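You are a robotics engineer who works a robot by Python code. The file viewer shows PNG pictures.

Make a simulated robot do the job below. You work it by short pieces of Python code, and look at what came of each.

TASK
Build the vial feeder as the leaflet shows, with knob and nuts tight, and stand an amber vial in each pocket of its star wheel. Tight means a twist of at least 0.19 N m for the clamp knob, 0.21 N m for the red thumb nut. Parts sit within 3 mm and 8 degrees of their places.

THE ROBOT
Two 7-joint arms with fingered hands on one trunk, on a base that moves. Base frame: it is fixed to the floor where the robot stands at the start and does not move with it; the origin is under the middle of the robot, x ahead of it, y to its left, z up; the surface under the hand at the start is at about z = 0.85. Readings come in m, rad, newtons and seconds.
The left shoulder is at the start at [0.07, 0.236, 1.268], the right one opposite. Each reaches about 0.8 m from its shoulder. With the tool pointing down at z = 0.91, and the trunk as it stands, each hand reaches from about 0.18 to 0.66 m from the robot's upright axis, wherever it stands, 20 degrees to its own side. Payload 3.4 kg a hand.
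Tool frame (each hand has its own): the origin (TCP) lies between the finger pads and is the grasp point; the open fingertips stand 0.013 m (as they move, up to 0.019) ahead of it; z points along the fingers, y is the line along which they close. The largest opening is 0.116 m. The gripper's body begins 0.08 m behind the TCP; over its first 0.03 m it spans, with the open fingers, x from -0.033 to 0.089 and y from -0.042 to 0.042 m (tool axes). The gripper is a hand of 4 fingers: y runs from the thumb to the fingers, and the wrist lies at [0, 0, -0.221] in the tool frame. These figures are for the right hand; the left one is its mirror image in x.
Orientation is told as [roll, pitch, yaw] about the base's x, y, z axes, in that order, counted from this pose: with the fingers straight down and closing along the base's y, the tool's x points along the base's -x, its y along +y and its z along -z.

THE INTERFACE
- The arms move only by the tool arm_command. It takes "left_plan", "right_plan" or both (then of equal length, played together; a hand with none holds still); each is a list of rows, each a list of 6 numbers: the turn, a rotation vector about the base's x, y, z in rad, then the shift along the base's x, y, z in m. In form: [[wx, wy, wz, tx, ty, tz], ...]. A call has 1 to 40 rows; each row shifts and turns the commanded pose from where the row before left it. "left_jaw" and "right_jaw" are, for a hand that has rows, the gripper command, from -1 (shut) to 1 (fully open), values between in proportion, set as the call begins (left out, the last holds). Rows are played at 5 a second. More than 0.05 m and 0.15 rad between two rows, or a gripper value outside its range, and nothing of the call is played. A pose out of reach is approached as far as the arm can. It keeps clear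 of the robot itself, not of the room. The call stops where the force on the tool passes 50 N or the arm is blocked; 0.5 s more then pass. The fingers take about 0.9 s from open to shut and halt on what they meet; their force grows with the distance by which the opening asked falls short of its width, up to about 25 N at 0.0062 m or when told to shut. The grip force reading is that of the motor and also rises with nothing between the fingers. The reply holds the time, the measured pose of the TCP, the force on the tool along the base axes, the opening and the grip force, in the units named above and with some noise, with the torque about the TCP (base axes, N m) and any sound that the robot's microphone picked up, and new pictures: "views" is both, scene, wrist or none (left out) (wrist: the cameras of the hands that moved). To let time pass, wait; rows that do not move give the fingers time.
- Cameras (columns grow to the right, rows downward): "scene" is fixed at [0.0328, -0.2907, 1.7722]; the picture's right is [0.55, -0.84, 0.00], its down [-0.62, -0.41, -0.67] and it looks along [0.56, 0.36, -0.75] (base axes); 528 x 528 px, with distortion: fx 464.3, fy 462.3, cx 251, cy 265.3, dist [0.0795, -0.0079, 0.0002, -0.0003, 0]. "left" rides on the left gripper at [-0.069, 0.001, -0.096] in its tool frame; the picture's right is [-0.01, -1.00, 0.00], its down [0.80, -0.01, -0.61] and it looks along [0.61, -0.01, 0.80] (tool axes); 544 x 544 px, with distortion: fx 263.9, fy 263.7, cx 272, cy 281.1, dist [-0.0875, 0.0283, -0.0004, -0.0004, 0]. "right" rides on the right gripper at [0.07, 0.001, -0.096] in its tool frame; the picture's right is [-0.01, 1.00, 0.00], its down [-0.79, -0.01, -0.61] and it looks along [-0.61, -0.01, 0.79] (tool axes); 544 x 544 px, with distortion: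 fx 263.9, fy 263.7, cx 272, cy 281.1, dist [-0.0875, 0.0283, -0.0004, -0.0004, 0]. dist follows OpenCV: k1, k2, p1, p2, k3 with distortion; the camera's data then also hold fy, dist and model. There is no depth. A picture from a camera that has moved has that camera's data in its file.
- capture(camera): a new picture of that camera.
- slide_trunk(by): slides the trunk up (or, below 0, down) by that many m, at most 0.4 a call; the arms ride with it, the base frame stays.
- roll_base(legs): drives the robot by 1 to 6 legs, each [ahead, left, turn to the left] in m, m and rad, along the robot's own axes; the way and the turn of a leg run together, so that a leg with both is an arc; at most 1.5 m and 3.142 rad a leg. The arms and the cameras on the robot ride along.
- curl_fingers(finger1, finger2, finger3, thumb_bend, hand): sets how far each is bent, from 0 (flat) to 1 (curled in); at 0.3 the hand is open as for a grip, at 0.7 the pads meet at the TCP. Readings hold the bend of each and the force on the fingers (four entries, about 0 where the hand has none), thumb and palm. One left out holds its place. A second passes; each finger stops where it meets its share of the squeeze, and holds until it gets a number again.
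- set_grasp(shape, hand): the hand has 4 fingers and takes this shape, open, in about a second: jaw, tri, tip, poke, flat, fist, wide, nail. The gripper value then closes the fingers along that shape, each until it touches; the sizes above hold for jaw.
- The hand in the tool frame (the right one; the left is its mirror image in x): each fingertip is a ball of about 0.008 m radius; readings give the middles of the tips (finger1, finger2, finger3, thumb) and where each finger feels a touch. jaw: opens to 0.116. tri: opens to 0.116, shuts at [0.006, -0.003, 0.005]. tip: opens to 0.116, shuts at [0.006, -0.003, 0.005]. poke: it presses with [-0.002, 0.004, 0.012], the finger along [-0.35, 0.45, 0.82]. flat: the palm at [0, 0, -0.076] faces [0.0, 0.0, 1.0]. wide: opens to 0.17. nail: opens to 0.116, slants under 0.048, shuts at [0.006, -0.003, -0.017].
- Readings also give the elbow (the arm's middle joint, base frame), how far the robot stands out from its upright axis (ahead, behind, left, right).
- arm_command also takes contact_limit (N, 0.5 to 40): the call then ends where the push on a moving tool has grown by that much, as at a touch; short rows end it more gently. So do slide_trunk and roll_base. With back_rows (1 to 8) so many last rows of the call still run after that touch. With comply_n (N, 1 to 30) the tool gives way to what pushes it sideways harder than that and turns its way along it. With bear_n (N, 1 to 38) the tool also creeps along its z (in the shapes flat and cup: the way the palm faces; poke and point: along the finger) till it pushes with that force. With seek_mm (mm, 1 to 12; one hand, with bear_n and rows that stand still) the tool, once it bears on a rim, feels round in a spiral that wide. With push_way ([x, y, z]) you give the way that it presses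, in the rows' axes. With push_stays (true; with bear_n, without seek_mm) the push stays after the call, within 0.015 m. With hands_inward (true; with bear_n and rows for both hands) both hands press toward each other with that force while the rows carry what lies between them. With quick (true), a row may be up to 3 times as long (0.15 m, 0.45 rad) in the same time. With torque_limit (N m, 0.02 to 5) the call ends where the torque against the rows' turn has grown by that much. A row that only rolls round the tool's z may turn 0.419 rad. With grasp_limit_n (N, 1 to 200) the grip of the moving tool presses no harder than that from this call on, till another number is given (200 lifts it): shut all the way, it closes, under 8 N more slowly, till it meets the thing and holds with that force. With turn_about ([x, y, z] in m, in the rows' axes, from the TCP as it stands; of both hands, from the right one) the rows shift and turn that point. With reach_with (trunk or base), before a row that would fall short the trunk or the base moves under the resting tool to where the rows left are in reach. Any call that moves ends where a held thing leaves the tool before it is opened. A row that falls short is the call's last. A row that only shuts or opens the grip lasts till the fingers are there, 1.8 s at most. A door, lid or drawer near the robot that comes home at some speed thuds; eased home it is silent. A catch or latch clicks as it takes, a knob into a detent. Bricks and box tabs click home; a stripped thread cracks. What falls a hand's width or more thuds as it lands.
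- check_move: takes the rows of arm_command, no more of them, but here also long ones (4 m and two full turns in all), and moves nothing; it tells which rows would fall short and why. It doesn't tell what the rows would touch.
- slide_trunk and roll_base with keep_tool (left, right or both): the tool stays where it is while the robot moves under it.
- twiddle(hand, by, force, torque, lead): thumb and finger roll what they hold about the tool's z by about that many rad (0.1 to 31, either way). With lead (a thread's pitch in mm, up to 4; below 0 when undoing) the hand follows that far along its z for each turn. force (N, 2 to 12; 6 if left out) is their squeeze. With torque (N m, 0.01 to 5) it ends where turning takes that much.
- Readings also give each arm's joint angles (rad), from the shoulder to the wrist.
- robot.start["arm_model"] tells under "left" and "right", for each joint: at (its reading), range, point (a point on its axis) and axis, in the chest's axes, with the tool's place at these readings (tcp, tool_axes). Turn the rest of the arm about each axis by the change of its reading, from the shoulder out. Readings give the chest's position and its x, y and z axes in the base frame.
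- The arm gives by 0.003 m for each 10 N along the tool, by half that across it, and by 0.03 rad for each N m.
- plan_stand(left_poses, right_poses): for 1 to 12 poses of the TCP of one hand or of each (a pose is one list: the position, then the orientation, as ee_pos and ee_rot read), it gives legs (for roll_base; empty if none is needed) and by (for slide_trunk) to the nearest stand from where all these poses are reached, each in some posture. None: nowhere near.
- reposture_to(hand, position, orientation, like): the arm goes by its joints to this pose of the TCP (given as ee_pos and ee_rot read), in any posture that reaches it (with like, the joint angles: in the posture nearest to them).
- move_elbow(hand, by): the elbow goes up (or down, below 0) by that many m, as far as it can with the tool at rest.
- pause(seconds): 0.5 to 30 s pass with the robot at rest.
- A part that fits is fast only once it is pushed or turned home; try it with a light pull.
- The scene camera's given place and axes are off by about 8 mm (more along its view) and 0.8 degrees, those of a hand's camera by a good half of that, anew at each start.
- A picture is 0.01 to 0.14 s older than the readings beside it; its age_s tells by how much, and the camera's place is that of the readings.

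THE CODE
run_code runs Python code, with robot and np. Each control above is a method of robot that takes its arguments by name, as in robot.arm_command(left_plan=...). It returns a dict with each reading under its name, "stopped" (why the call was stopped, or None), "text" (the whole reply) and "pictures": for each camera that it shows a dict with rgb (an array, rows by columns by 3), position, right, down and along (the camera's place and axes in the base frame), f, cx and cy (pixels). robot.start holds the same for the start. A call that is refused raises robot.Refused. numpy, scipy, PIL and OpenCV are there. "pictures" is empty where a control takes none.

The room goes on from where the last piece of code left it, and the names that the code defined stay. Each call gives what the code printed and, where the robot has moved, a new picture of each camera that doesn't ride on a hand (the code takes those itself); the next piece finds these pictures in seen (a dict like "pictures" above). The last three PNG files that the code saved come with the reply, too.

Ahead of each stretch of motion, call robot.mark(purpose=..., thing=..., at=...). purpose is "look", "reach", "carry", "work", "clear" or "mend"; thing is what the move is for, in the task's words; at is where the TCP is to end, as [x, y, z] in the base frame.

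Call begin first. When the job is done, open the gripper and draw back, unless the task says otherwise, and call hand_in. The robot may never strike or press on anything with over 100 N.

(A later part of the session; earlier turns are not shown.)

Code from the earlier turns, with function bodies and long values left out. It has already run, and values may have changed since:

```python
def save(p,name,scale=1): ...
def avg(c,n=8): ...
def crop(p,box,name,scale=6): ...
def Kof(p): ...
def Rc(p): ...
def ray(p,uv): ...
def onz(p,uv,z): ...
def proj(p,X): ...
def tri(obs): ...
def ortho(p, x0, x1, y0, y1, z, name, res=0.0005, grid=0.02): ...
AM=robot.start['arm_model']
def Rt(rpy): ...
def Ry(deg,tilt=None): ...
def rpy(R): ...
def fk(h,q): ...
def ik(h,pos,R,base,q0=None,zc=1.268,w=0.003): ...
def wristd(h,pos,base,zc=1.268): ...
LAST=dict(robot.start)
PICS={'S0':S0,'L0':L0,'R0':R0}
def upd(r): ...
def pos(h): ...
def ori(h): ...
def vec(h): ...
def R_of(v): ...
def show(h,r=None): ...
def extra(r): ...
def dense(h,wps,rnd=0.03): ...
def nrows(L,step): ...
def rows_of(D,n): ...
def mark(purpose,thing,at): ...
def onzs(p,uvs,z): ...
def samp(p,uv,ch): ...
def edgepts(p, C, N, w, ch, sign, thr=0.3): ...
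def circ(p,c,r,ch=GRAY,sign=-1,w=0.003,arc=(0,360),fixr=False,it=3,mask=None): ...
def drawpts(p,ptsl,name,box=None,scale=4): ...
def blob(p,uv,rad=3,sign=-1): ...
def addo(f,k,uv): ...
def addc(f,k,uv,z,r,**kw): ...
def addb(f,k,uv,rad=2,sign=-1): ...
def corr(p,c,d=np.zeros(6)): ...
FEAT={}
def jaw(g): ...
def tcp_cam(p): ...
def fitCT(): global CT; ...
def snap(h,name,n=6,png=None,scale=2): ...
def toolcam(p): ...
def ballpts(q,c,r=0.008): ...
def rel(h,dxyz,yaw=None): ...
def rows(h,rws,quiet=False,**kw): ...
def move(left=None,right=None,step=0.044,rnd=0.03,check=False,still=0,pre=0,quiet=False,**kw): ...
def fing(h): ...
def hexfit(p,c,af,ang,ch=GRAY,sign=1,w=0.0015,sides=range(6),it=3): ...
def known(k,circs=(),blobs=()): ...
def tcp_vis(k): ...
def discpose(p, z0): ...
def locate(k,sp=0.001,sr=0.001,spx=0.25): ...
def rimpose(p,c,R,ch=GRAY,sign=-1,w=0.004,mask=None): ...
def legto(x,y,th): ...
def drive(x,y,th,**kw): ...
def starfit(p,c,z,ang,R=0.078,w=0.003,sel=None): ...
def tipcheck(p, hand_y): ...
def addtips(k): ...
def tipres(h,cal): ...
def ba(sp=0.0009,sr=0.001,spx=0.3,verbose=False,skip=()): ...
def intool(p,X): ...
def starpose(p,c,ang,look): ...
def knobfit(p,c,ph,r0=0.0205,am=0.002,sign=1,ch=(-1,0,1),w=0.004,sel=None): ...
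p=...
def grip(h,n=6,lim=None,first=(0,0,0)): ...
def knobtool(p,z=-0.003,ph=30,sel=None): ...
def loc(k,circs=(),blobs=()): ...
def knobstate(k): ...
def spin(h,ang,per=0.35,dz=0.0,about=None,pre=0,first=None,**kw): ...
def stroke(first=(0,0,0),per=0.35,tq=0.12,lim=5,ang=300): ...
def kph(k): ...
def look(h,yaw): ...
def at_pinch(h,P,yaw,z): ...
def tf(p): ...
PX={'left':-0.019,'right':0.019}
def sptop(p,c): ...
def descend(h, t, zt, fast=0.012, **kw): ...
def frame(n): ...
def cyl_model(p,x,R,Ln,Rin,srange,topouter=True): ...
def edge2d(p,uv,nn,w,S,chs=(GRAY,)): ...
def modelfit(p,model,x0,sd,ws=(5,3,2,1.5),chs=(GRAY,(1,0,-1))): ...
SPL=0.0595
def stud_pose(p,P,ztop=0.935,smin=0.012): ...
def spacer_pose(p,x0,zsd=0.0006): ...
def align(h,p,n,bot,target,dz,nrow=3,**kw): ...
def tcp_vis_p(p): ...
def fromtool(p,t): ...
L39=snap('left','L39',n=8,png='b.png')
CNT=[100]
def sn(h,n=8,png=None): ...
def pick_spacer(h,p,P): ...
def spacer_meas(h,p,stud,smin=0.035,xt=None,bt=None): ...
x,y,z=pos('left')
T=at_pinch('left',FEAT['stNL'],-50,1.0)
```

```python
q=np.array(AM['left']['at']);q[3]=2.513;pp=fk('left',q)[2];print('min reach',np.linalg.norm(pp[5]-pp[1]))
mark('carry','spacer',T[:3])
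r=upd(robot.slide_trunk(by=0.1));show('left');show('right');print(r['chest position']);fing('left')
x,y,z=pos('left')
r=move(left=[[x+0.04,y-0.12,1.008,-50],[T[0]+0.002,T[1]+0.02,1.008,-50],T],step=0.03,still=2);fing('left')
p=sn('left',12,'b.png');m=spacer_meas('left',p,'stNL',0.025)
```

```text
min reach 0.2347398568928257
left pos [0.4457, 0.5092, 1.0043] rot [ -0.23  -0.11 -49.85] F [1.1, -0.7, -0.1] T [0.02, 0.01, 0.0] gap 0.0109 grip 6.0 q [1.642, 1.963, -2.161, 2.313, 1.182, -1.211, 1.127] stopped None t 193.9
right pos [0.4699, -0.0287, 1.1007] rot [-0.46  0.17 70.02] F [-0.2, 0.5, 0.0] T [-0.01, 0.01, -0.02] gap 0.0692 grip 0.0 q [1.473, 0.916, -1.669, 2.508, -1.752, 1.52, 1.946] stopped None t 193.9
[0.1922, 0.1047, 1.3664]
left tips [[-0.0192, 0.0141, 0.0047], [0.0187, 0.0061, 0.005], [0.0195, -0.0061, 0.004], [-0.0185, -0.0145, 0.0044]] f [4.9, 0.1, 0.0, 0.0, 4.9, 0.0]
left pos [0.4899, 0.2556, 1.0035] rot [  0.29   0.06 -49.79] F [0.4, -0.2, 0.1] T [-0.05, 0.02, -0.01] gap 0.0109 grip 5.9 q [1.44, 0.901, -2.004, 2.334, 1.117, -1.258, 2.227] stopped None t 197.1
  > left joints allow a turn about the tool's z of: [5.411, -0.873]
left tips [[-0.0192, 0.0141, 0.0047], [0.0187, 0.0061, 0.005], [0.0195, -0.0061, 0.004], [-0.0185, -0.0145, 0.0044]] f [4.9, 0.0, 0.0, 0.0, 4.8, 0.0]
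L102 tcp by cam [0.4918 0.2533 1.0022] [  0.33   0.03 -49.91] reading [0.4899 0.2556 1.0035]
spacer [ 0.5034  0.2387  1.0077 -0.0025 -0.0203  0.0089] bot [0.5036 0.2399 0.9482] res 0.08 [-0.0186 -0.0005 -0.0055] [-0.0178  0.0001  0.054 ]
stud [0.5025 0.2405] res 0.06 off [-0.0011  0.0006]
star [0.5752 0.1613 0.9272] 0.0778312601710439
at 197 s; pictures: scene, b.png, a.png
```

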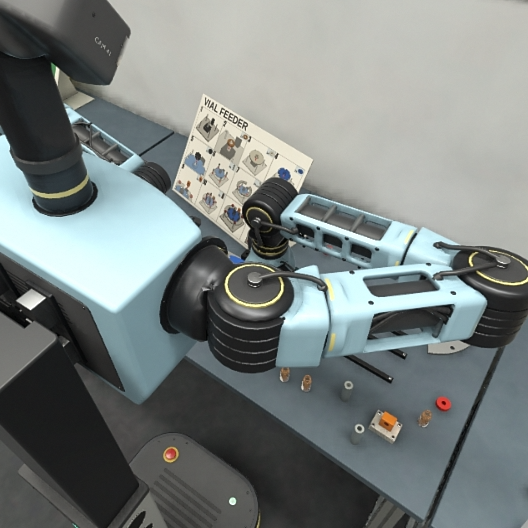

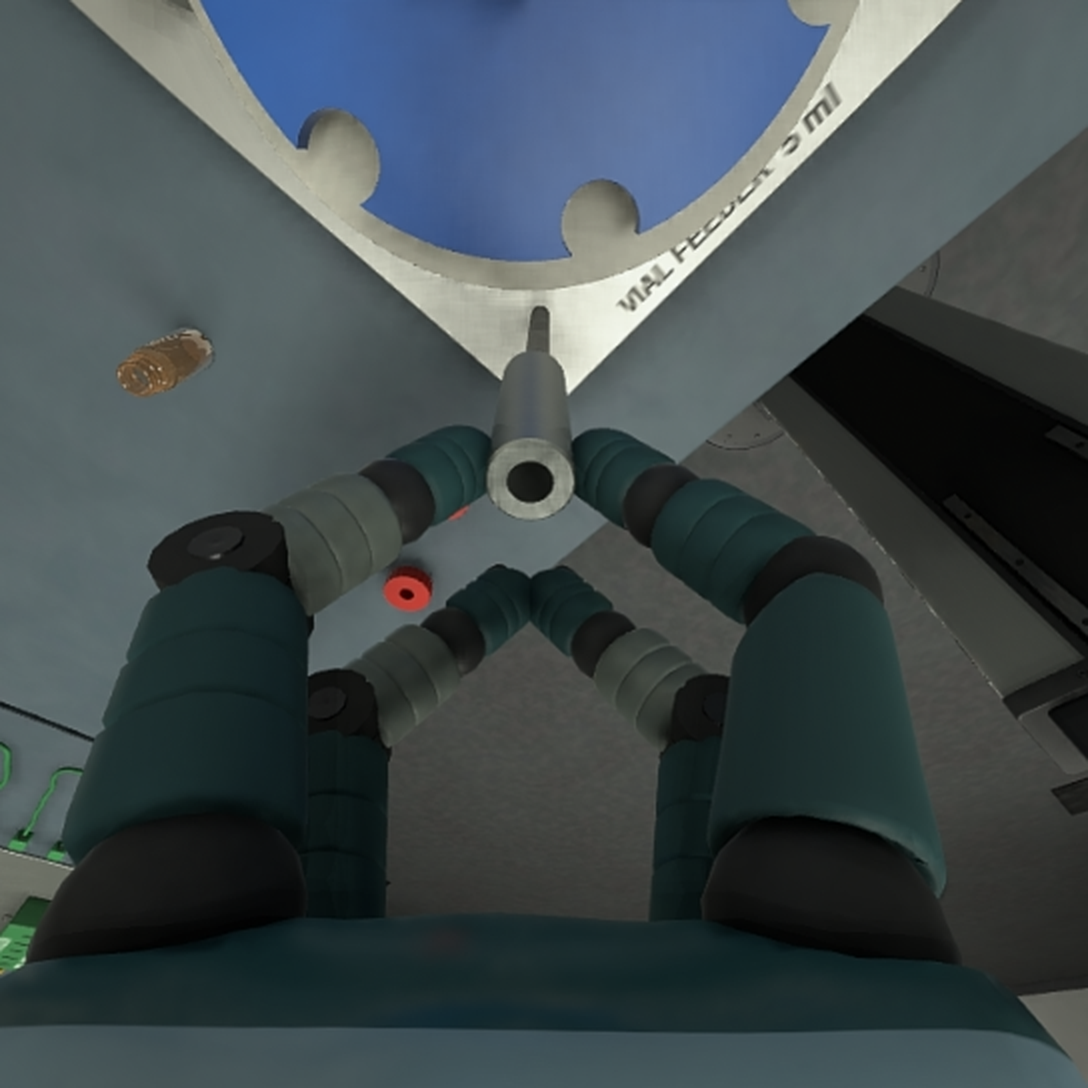

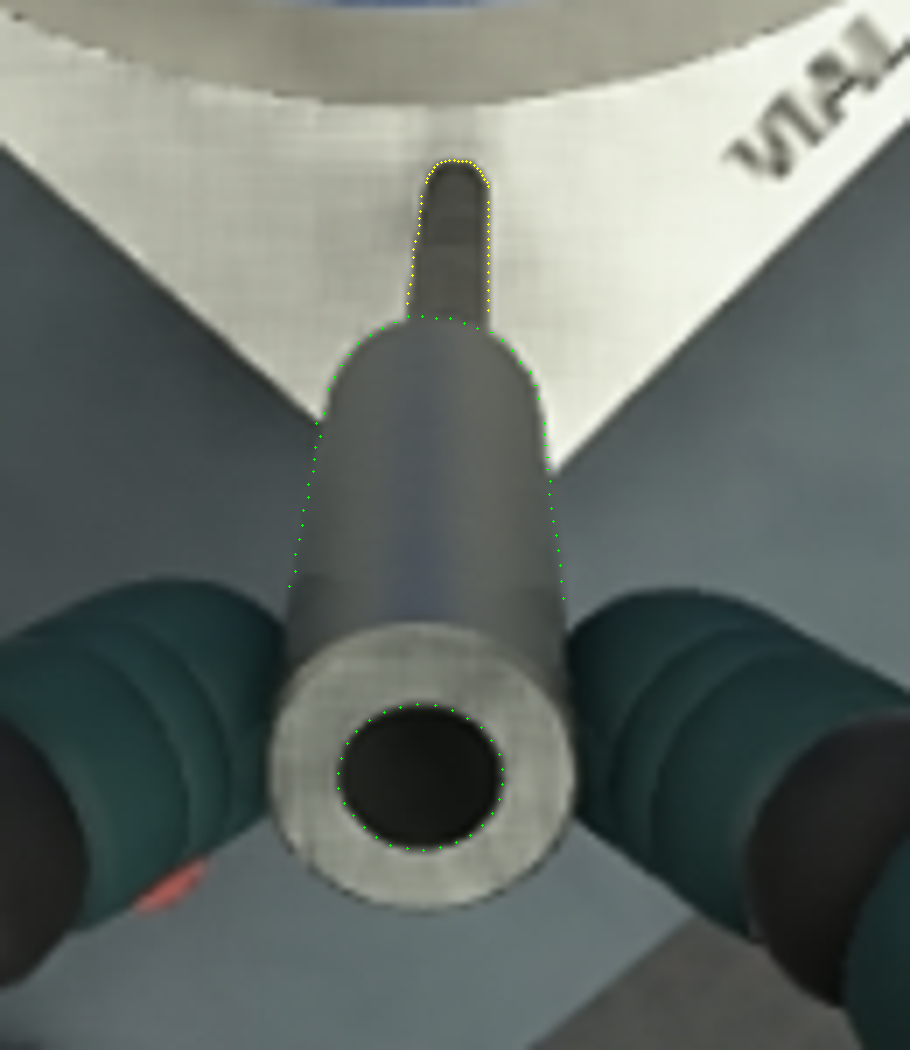

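```python
def place_spacer(h,p,m,stud):
    mark('carry','spacer',[pos(h)[0],pos(h)[1],0.914])
    r=align(h,p,m['n'],m['bot'],m['s'],-(m['bot'][2]-0.9385))
    p=sn(h,12);m=spacer_meas(h,p,stud,0.036,m['xt'],m['bt'])
    d=m['s']-m['bot'][:2];assert np.linalg.norm(d)<0.0035
    total=m['bot'][2]-0.8600;n=int((total-0.016)/0.006)
    r=rows(h,[[d[0],d[1],-0.0005]]+[[0,0,-0.003]]*3+[[0,0,-(total-0.0145)/n]]*n+[[0,0,-0.002]]*5,contact_limit=2.5);fing(h)
    return sn(h,6,'b.png')
p=place_spacer('left',p,m,'stNL')
```

```text
tilt [-1.1635  0.1458  0.    ] shift [-0.0011  0.0006  0.    ]
left pos [0.4892, 0.2576, 0.9915] rot [ -0.74  -0.63 -49.85] F [1.4, -1.2, 0.1] T [0.0, -0.03, 0.02] gap 0.0108 grip 6.3 q [1.442, 0.916, -2.04, 2.321, 1.103, -1.206, 2.21] stopped None t 198.2
  > left joints allow a turn about the tool's z of: [5.411, -0.873]
L103 tcp by cam [0.4914 0.2575 0.9919] [ -0.72  -0.66 -49.87] reading [0.4892 0.2576 0.9915]
spacer [0.5031 0.243  0.9977 0.0033 0.0014 0.0089] bot [0.5029 0.243  0.9382] res 0.08 [-0.0187 -0.0005 -0.0055] [-0.0179  0.0001  0.054 ]
stud [0.5026 0.2421] res 0.07 off [-0.0002 -0.0008]
star [0.5754 0.1628 0.9272] 0.07769571359117083
left pos [0.4893, 0.2576, 0.9135] rot [ -0.74  -0.63 -49.85] F [0.2, -0.6, 1.6] T [-0.01, 0.05, 0.02] gap 0.0108 grip 6.0 q [1.264, 0.813, -2.103, 2.117, 0.932, -1.068, 2.231] stopped stopped in row 19 (left hand): the force on the tool changed by as much as was asked; the commanded pose now lies on the row's line, as far along as the tool got t 203.2
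  > left joints allow a turn about the tool's z of: [5.411, -0.873]
  > stopped in row 19 (left hand): the force on the tool changed by as much as was asked; the commanded pose now lies on the row's line, as far along as the tool got
left tips [[-0.0192, 0.0141, 0.0047], [0.0187, 0.0061, 0.005], [0.0195, -0.0061, 0.004], [-0.0185, -0.0145, 0.0044]] f [5.7, 0.1, 0.0, 0.0, 5.5, 0.0]
L104 tcp by cam [0.4894 0.2571 0.913 ] [ -0.69  -0.68 -49.77] reading [0.4893 0.2576 0.9135]
at 203 s; pictures: scene, a.png, b.png
```

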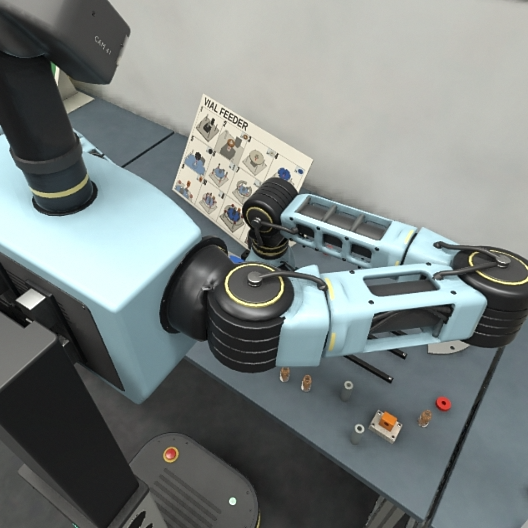

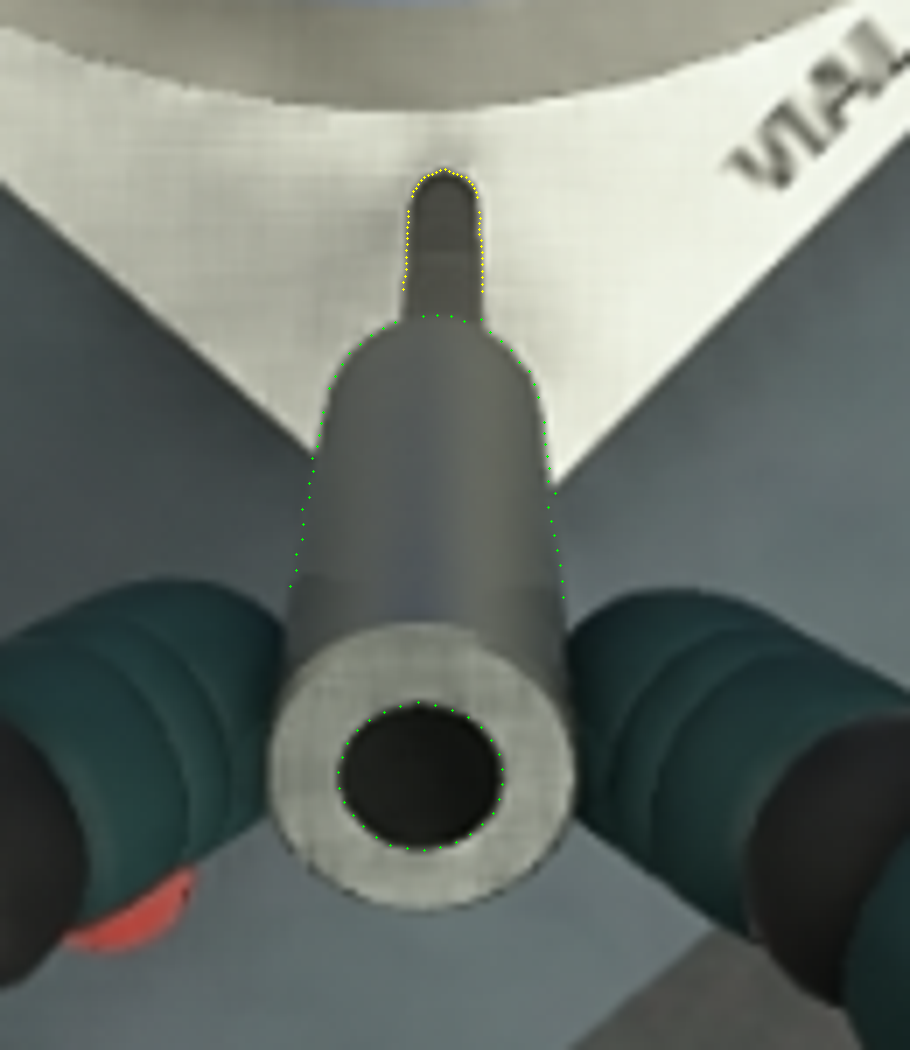

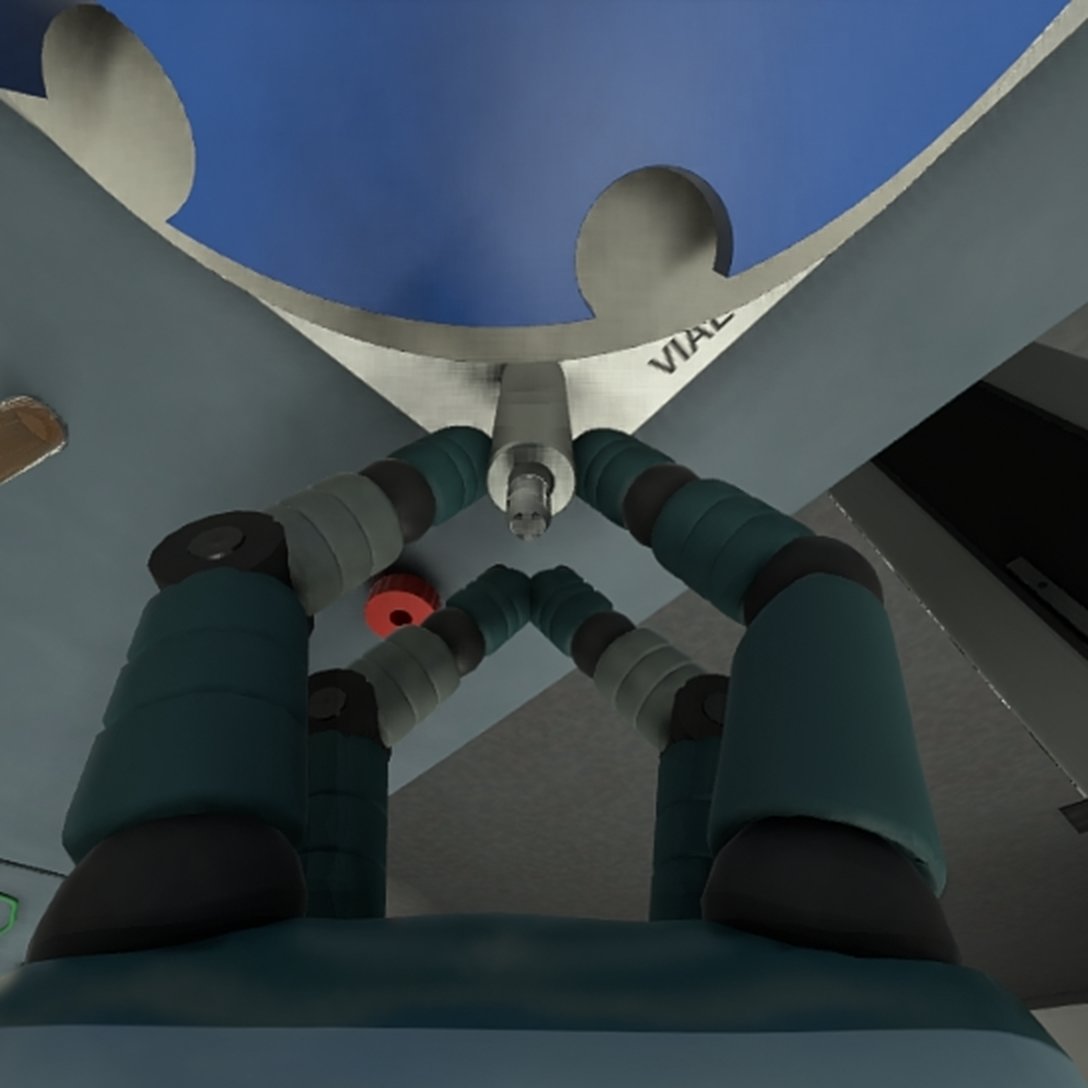

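```python
x,y,z=pos('left')
T=at_pinch('right',FEAT['sp4'],222,0.937)
mark('clear','spacer',[x,y,0.98])
r=move(left=[[x,y,0.975,-50]],pre=2,left_jaw=jaw(0.036),step=0.03)
mark('reach','spacer',T[:3])
r=move(left=[[x+0.01,y+0.03,1.02,-60],[0.53,0.41,1.03,-110]],right=[[0.46,-0.2,1.04,170],[T[0],T[1],0.98,220],T],right_jaw=jaw(0.034),still=1)
pl=sn('left',6,'a.png');p=sn('right',8,'b.png');fing('right')
```

```text
left pos [0.4897, 0.2571, 0.9731] rot [  0.4    0.11 -50.31] F [-0.2, -0.4, -0.6] T [0.01, 0.02, 0.02] gap 0.0367 grip 0.1 q [1.37, 0.88, -2.035, 2.274, 1.038, -1.211, 2.22] stopped None t 206.1
  > left joints allow a turn about the tool's z of: [5.411, -0.873]
Traceback (most recent call last):
  File "code65", line 7, in <module>
    r=move(left=[[x+0.01,y+0.03,1.02,-60],[0.53,0.41,1.03,-110]],right=[[0.46,-0.2,1.04,170],[T[0],T[1],0.98,220],T],right_jaw=jaw(0.034),still=1)
  File "code24", line 13, in move
    if 'every row is in reach' not in rc['text'] and not kw.pop('force',False): raise ValueError(rc['text'])
                                                                                ^^^^^^^^^^^^^^^^^^^^^^^^^^^^
ValueError: right hand would fall short: row 2, 4, 5, 7, 9, 11, 16 (row 2: joint 4 at its end (1 is at the shoulder); short by 0.006 m and 0.052 rad; another posture of the arm reaches the last pose; with reach_with the robot looks for a place from which the rows are in reach)
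left fingertips at the last pose, as now bent (base frame): [[0.548, 0.383, 1.027], [0.561, 0.419, 1.027], [0.512, 0.437, 1.027], [0.499, 0.402, 1.026]]
right fingertips at the last pose, as now bent (base frame): [[0.458, -0.296, 0.933], [0.43, -0.322, 0.932], [0.372, -0.258, 0.933], [0.4, -0.233, 0.933]]
at 206 s; pictures: scene
```

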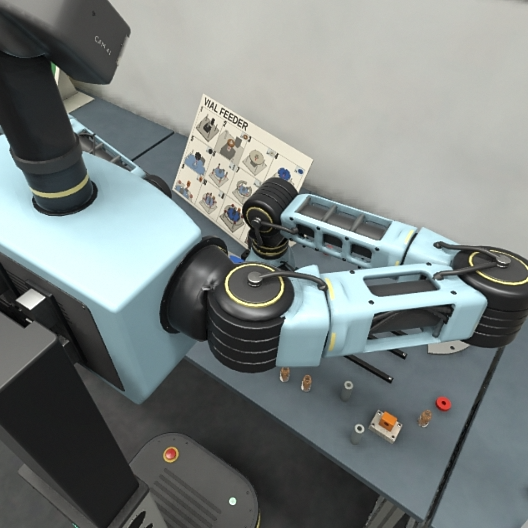

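```python
x,y,z=pos('left')
mark('reach','spacer',T[:3])
r=move(left=[[x+0.01,y+0.03,1.02,-60],[0.53,0.41,1.03,-110]],right=[[0.49,-0.08,1.03,115],[0.475,-0.22,0.99,180],[T[0],T[1],0.97,220],T],right_jaw=jaw(0.034),still=1)
pl=sn('left',6,'a.png');p=sn('right',8,'b.png');fing('right')
```

```text
left pos [0.5307, 0.409, 1.0315] rot [  -0.4    -0.11 -109.95] F [0.9, -1.1, -0.2] T [0.02, -0.02, 0.01] gap 0.0367 grip 0.0 q [1.681, 1.436, -2.103, 2.255, 1.307, -1.239, 0.511] stopped None t 211.7
right pos [0.4158, -0.2777, 0.9369] rot [  -0.23   -0.29 -138.03] F [-0.2, 0.3, -0.5] T [-0.01, 0.03, -0.01] gap 0.0325 grip 0.0 q [1.225, 1.763, -2.108, 2.267, -2.173, 0.894, -1.602] stopped None t 211.7
  > left joints allow a turn about the tool's z of: [3.491, -2.443]
  > right joints allow a turn about the tool's z of: [4.712, -1.396]
L105 tcp by cam [0.5303 0.4082 1.0309] [  -0.2    -0.08 -110.03] reading [0.5307 0.409  1.0315]
R106 tcp by cam [ 0.416  -0.2793  0.9356] [  -0.09   -0.28 -137.92] reading [ 0.4158 -0.2777  0.9369]
right tips [[0.0193, 0.0241, 0.0039], [-0.0193, 0.0251, 0.0046], [-0.0191, -0.0248, 0.0047], [0.0183, -0.0251, 0.0049]] f [0.0, 0.0, 0.0, 0.1, 0.0, 0.0]
at 212 s; pictures: scene, a.png, b.png
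```

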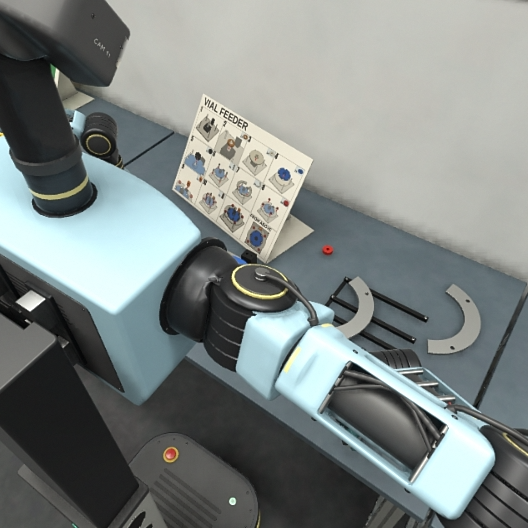

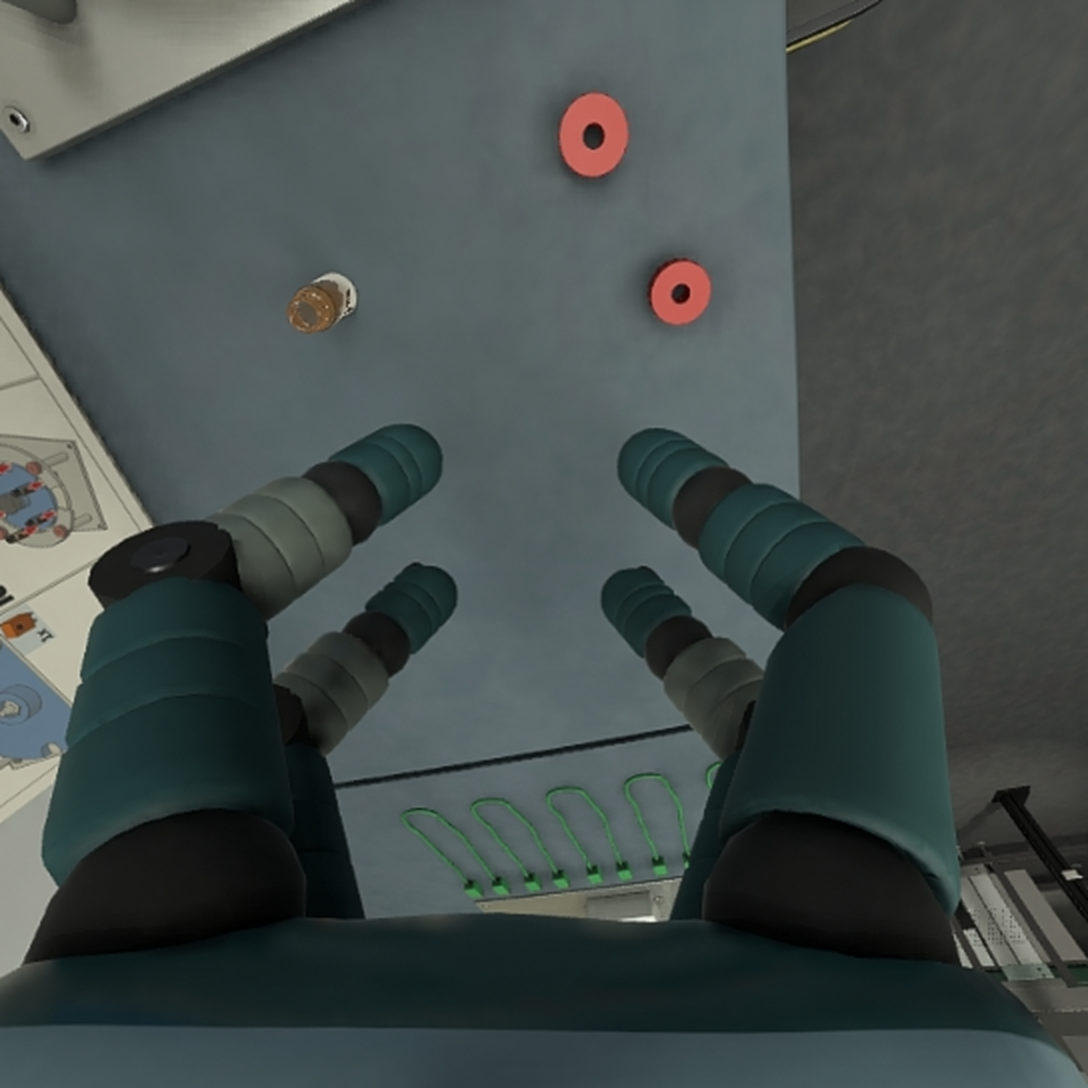

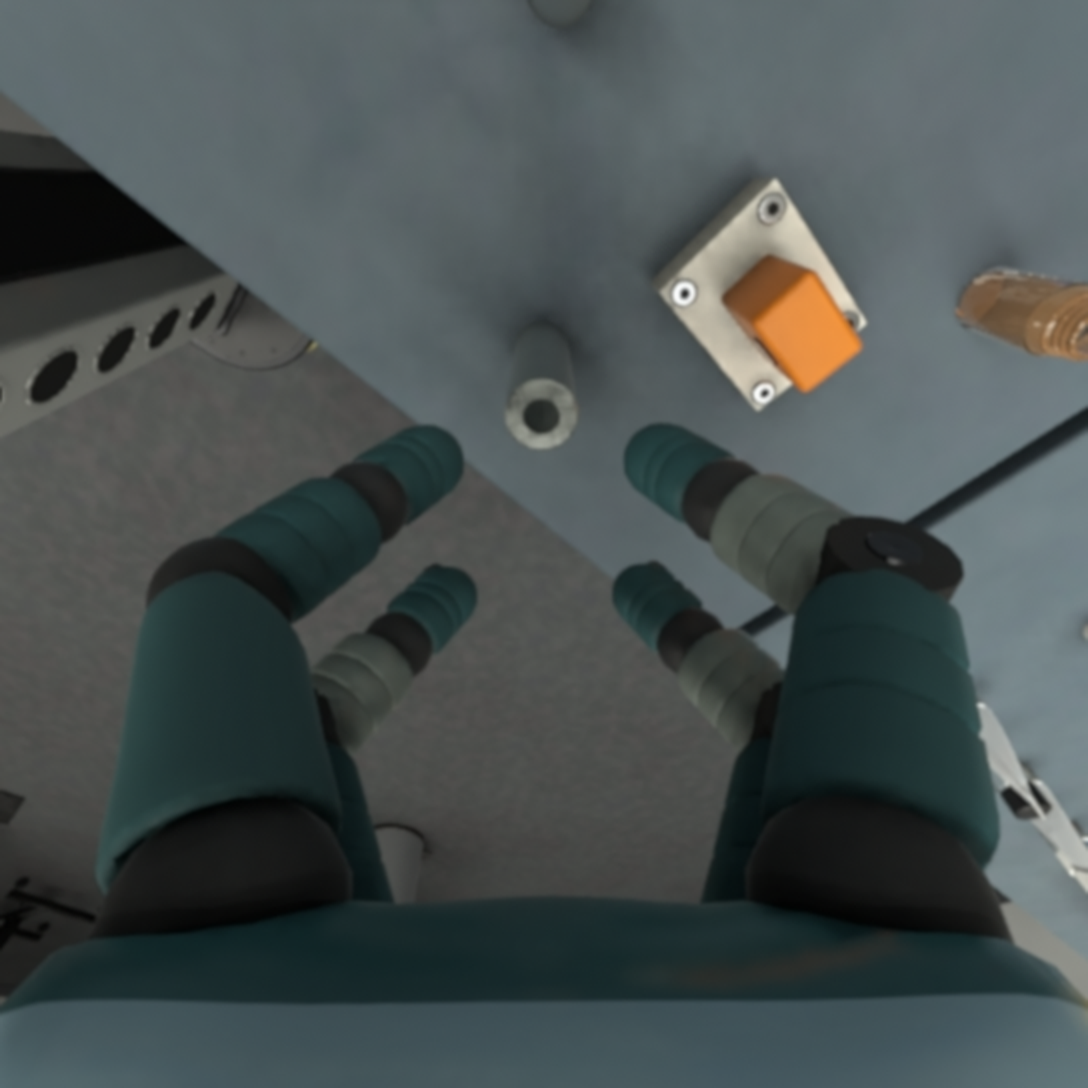

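```python
PICS['Rs1']=p
t=pick_spacer('right',p,FEAT['sp4'])
x,y,z=pos('right')
T=at_pinch('right',FEAT['stNR'],222,1.0)
mark('carry','spacer',T[:3])
r=move(right=[[x,y,0.975,222],[x+0.035,y+0.03,0.995,222],[0.475,-0.13,1.003,222],[T[0],T[1]-0.02,1.006,222],T],step=0.03,still=2);fing('right')
p=sn('right',12,'b.png');m=spacer_meas('right',p,'stNR',0.025)
```

```text
top [ 0.4304 -0.2657  0.911 ] 0.004350265690047947 [ 0.02   -0.0004  0.0245]
right pos [0.4159, -0.2767, 0.9081] rot [  -0.23   -0.29 -138.03] F [-0.7, 0.1, -0.6] T [-0.02, 0.01, -0.01] gap 0.0325 grip 0.0 q [1.187, 1.658, -2.152, 2.183, -2.231, 0.813, -1.52] stopped None t 212.9
  > right joints allow a turn about the tool's z of: [4.538, -1.396]
R107 tcp by cam [ 0.4166 -0.2776  0.908 ] [  -0.24   -0.29 -138.02] reading [ 0.4159 -0.2767  0.9081]
top [ 0.4303 -0.2658  0.911 ] 0.004398246177014481 [ 0.0181  0.0004 -0.0031]
right pos [0.4162, -0.2777, 0.9074] rot [  -0.23   -0.29 -138.03] F [0.1, -0.4, -0.1] T [0.0, 0.01, 0.0] gap 0.0074 grip 5.9 q [1.187, 1.658, -2.154, 2.18, -2.229, 0.81, -1.52] stopped None t 215.0
  > right joints allow a turn about the tool's z of: [4.538, -1.396]
right tips [[0.0184, 0.0163, 0.004], [-0.0191, 0.0038, 0.0033], [-0.0193, -0.0073, 0.0038], [0.018, -0.013, 0.0044]] f [5.2, 0.0, 0.0, 0.0, 5.1, 0.1]
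right pos [0.4805, 0.0778, 0.999] rot [   0.06    0.29 -138.03] F [0.0, 0.1, 0.3] T [0.01, -0.02, 0.02] gap 0.0075 grip 6.4 q [1.218, 0.436, -1.778, 2.11, -2.039, 1.44, -0.565] stopped None t 219.7
  > right joints allow a turn about the tool's z of: [4.014, -2.618]
right tips [[0.0184, 0.0163, 0.004], [-0.0193, 0.0046, 0.0051], [-0.0193, -0.0073, 0.0038], [0.0182, -0.0123, 0.0036]] f [5.0, 0.0, 0.0, 0.1, 5.1, 0.0]
R108 tcp by cam [0.482  0.0784 0.9994] [   0.08    0.24 -138.01] reading [0.4805 0.0778 0.999 ]
spacer [ 0.4964  0.0881  1.0015 -0.0056 -0.0183  0.009 ] bot [0.4967 0.0891 0.942 ] res 0.10 [ 0.0172  0.0024 -0.002 ] [0.0179 0.0017 0.0575]
stud [0.4961 0.0903] res 0.17 off [-0.0006  0.0011]
star [0.5748 0.1632 0.9272] 0.07759876268052682
at 220 s; pictures: scene, b.png, a.png
```

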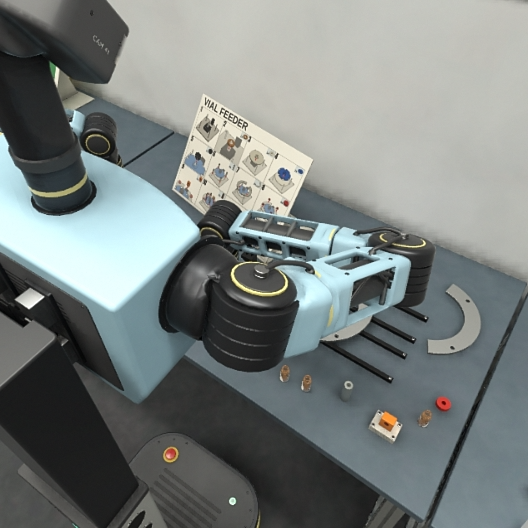

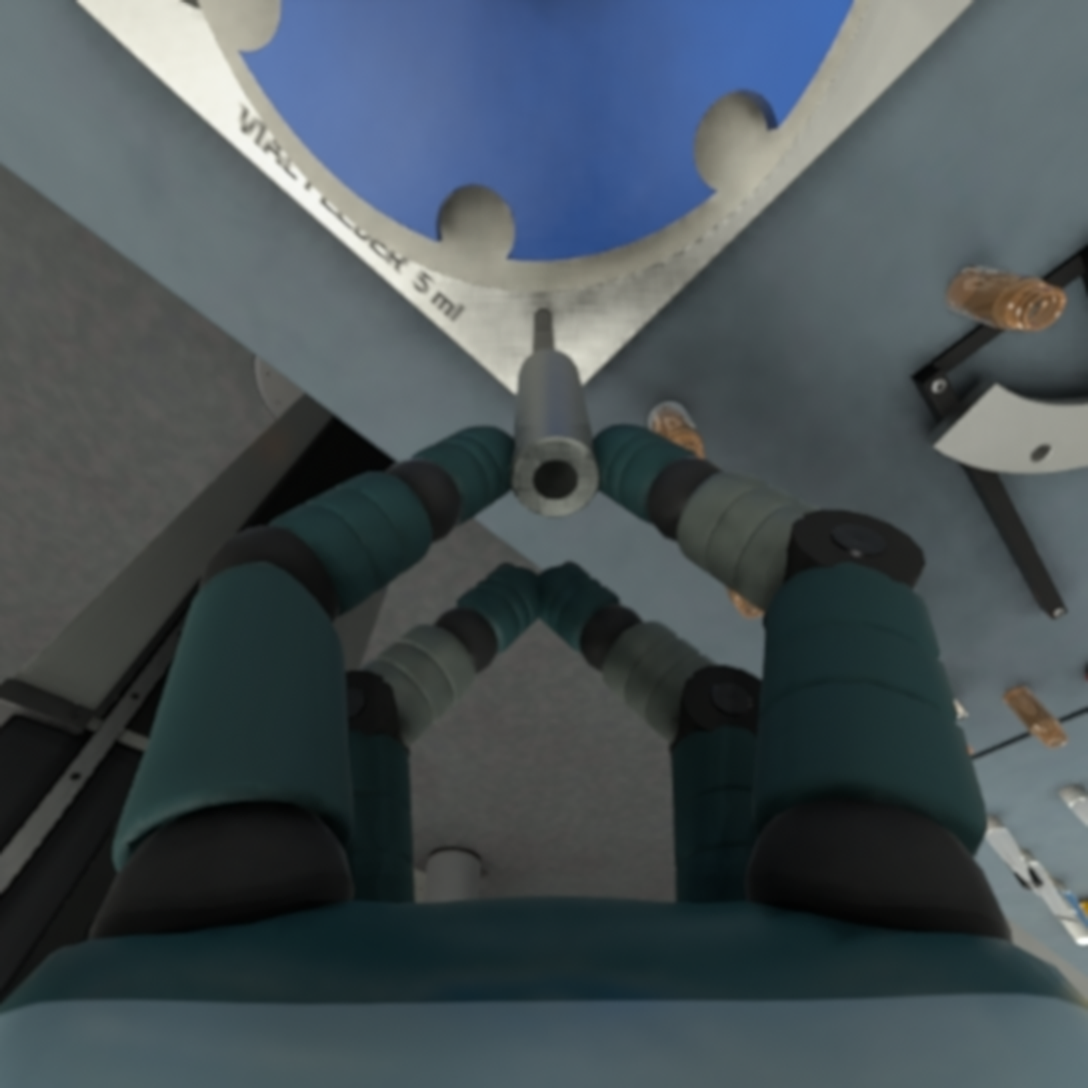

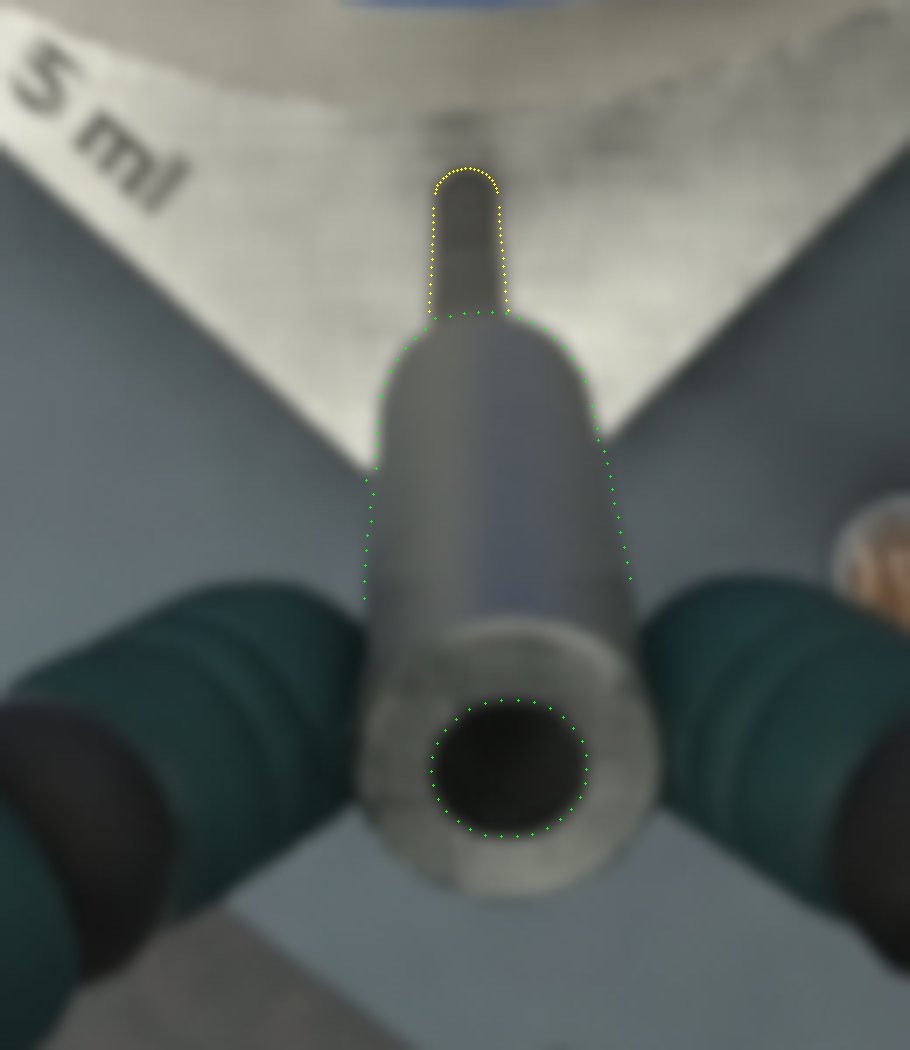

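```python
def spacer_pose(p,x0,zsd=0.0006):
    rin=0.00453 if p['h']=='left' else 0.00441
    def m(x): return cyl_model(p,x,x[5],SPL,rin,(0.022,0.057),topouter=False)
    x,E,e,M=modelfit(p,m,np.r_[x0[:5],0.009],np.array([.003,.003,zsd,.1,.1,.0002]))
    n=frame(np.array([x[3],x[4],1.]))[2];return x,n,x[:3]-SPL*n,E,e
m=spacer_meas('right',p,'stNR',0.028,np.array([0.0178,0.0024,-0.0033]),np.array([0.018,0.0017,-0.0033+SPL]))
p=place_spacer('right',p,m,'stNR')
```

```text
spacer [ 0.497   0.0887  1.0033 -0.0011 -0.0139  0.0089] bot [0.4971 0.0895 0.9438] res 0.08 [ 0.0181  0.0024 -0.0037] [0.0184 0.0017 0.0558]
stud [0.4961 0.0903] res 0.17 off [-0.001   0.0007]
star [0.5748 0.1632 0.9272] 0.07759876268052682
tilt [-0.7941  0.0633  0.    ] shift [-0.001   0.0007  0.    ]
right pos [0.4795, 0.0786, 0.9941] rot [   0.52   -0.46 -137.85] F [0.0, -0.4, 0.1] T [0.01, -0.01, -0.01] gap 0.0075 grip 5.8 q [1.213, 0.421, -1.787, 2.094, -2.04, 1.445, -0.564] stopped None t 220.7
  > right joints allow a turn about the tool's z of: [4.014, -2.618]
R109 tcp by cam [0.4805 0.0783 0.9941] [   0.57   -0.27 -138.04] reading [0.4795 0.0786 0.9941]
spacer [ 0.4956  0.0887  0.9978 -0.002  -0.0026  0.0089] bot [0.4957 0.0889 0.9383] res 0.09 [ 0.0182  0.0024 -0.0038] [0.0186 0.0017 0.0557]
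stud [0.4968 0.09  ] res 0.12 off [0.0012 0.0011]
star [0.575  0.1624 0.9272] 0.07717241468199723
right pos [0.4808, 0.081, 0.9136] rot [   0.63   -0.46 -137.97] F [-0.7, -0.3, -0.2] T [-0.03, 0.02, 0.0] gap 0.009 grip 6.0 q [1.087, 0.367, -1.897, 1.895, -2.185, 1.297, -0.607] stopped stopped in row 19 (right hand): the force on the tool changed by as much as was asked; the commanded pose now lies on the row's line, as far along as the tool got t 225.9
  > right joints allow a turn about the tool's z of: [4.189, -2.618]
  > stopped in row 19 (right hand): the force on the tool changed by as much as was asked; the commanded pose now lies on the row's line, as far along as the tool got
right tips [[0.0184, 0.0163, 0.004], [-0.0193, 0.0046, 0.0051], [-0.0193, -0.0073, 0.0038], [0.0176, -0.0118, 0.0039]] f [5.6, 0.0, 0.0, 0.0, 5.5, 0.0]
R110 tcp by cam [0.4807 0.0786 0.914 ] [   0.61   -0.41 -138.1 ] reading [0.4808 0.081  0.9136]
at 226 s; pictures: scene, a.png, b.png
```

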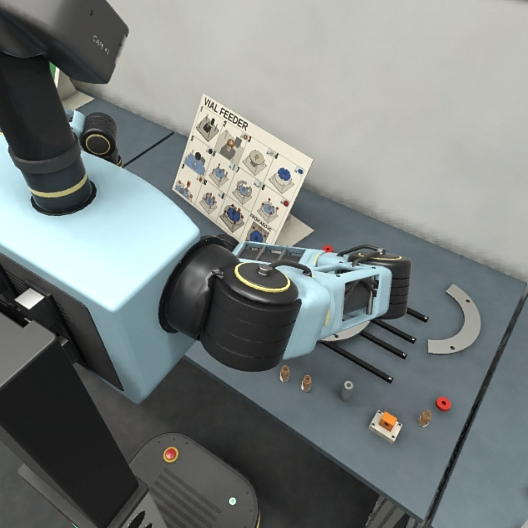

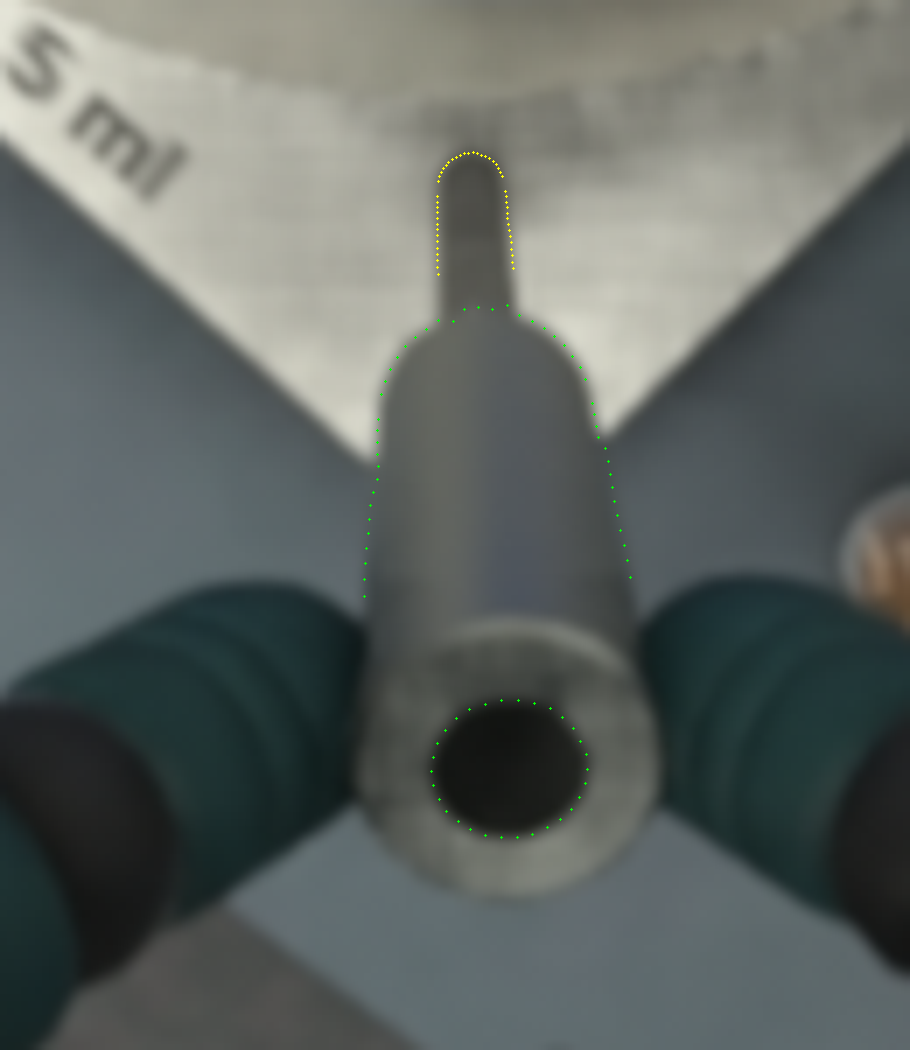

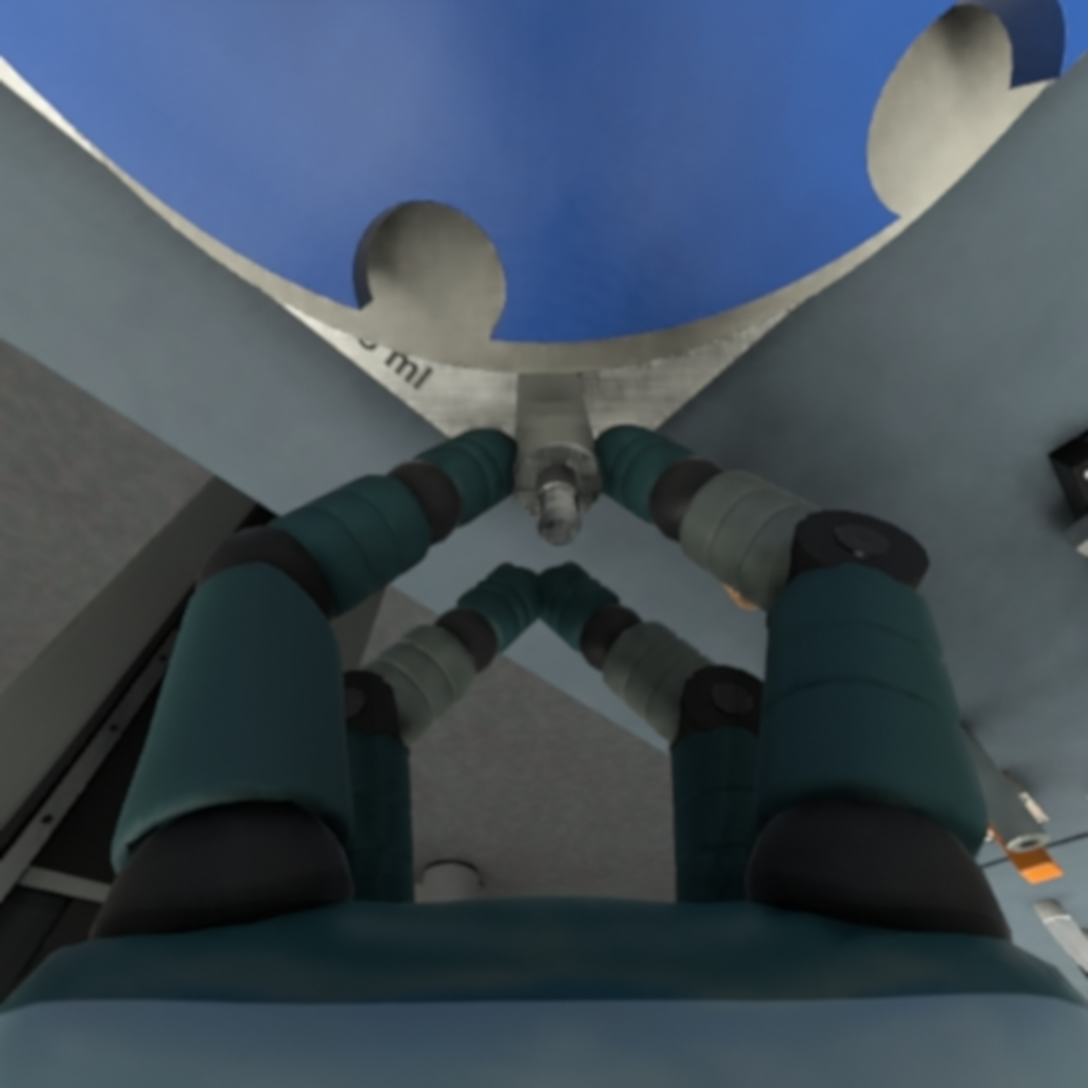

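```python
x,y,z=pos('right')
T=at_pinch('right',FEAT['sp3'],255,0.937)
mark('reach','spacer',T[:3])
r=move(right=[[x,y,0.975,222],[x+0.005,y-0.04,0.99,226],[T[0],T[1]+0.02,0.985,255],[T[0],T[1],0.965,255],T],pre=2,right_jaw=jaw(0.034),step=0.04,rnd=0.02,still=1)
p=sn('right',8,'c.png');PICS['Rs2']=p
t=pick_spacer('right',p,FEAT['sp3'])
x,y,z=pos('right')
T=at_pinch('right',FEAT['stFR'],300,1.0)
mark('carry','spacer',T[:3])
r=move(right=[[x,y,0.975,255],[x+0.02,y+0.04,1.003,262],[T[0]-0.01,T[1]-0.02,1.006,298],T],step=0.03,still=2);fing('right')
p=sn('right',12,'b.png')
tips=np.array(LAST['right_fingertips']);ym=(tips[0,1]+tips[3,1])/2
m=spacer_meas('right',p,'stFR',0.028,np.array([0.0185,ym*1.15,t[2]-0.0004]),np.array([0.0185,ym*.5,t[2]-0.0004+SPL]))
```

```text
right pos [0.4946, -0.2289, 0.937] rot [   0.06    0.11 -104.85] F [0.2, -0.1, -0.5] T [-0.01, 0.02, -0.02] gap 0.0333 grip 0.0 q [1.253, 1.436, -2.007, 2.138, -2.073, 0.983, -2.019] stopped None t 230.9
  > right joints allow a turn about the tool's z of: [4.887, -1.047]
R111 tcp by cam [ 0.4967 -0.2298  0.9372] [   0.01    0.09 -104.75] reading [ 0.4946 -0.2289  0.937 ]
top [ 0.5003 -0.2097  0.911 ] 0.0044110952721758126 [ 0.0202 -0.0017  0.0263]
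right pos [0.4951, -0.2289, 0.9062] rot [   0.06    0.17 -104.85] F [-0.5, 0.0, -0.2] T [0.01, 0.0, 0.04] gap 0.0333 grip 0.1 q [1.234, 1.354, -2.079, 2.054, -2.119, 0.895, -1.969] stopped None t 232.0
  > right joints allow a turn about the tool's z of: [4.887, -1.047]
R112 tcp by cam [ 0.4946 -0.2281  0.9061] [  -0.03    0.23 -104.9 ] reading [ 0.4951 -0.2289  0.9062]
top [ 0.4998 -0.2088  0.911 ] 0.004370571607338702 [ 0.02    0.     -0.0048]
right pos [0.4948, -0.2278, 0.9066] rot [  -0.06    0.17 -104.74] F [-0.3, -0.4, -1.1] T [-0.04, -0.01, -0.01] gap 0.0075 grip 6.3 q [1.234, 1.351, -2.077, 2.054, -2.119, 0.897, -1.965] stopped None t 233.8
  > right joints allow a turn about the tool's z of: [4.887, -1.047]
right tips [[0.0189, 0.0176, 0.0056], [-0.0185, 0.0041, 0.0053], [-0.0186, -0.0076, 0.0033], [0.0179, -0.013, 0.0041]] f [4.6, 0.0, 0.1, 0.0, 4.6, 0.1]
right pos [0.6563, 0.0691, 0.9995] rot [  0.11  -0.06 -60.16] F [0.2, 0.8, -0.9] T [-0.02, 0.01, 0.02] gap 0.0074 grip 6.4 q [1.4, 0.319, -1.803, 1.485, -1.721, 1.271, -2.454] stopped None t 238.7
  > right joints allow a turn about the tool's z of: [5.585, -0.524]
right tips [[0.0188, 0.0154, 0.0048], [-0.0192, 0.0038, 0.0044], [-0.0186, -0.0076, 0.0033], [0.0179, -0.013, 0.0041]] f [5.8, 0.0, 0.0, 0.1, 5.6, 0.0]
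R113 tcp by cam [0.6563 0.0685 0.9983] [  0.14  -0.12 -60.2 ] reading [0.6563 0.0691 0.9995]
spacer [0.6489 0.0854 1.0033 0.021  0.0149 0.0089] bot [0.6476 0.0845 0.9438] res 0.07 [ 0.0183  0.002  -0.005 ] [0.0183 0.0003 0.0545]
stud [0.6469 0.0826] res 0.09 off [-0.0008 -0.0019]
star [0.5737 0.1616 0.9272] 0.07740048801383032
at 239 s; pictures: scene, c.png, b.png, a.png
```

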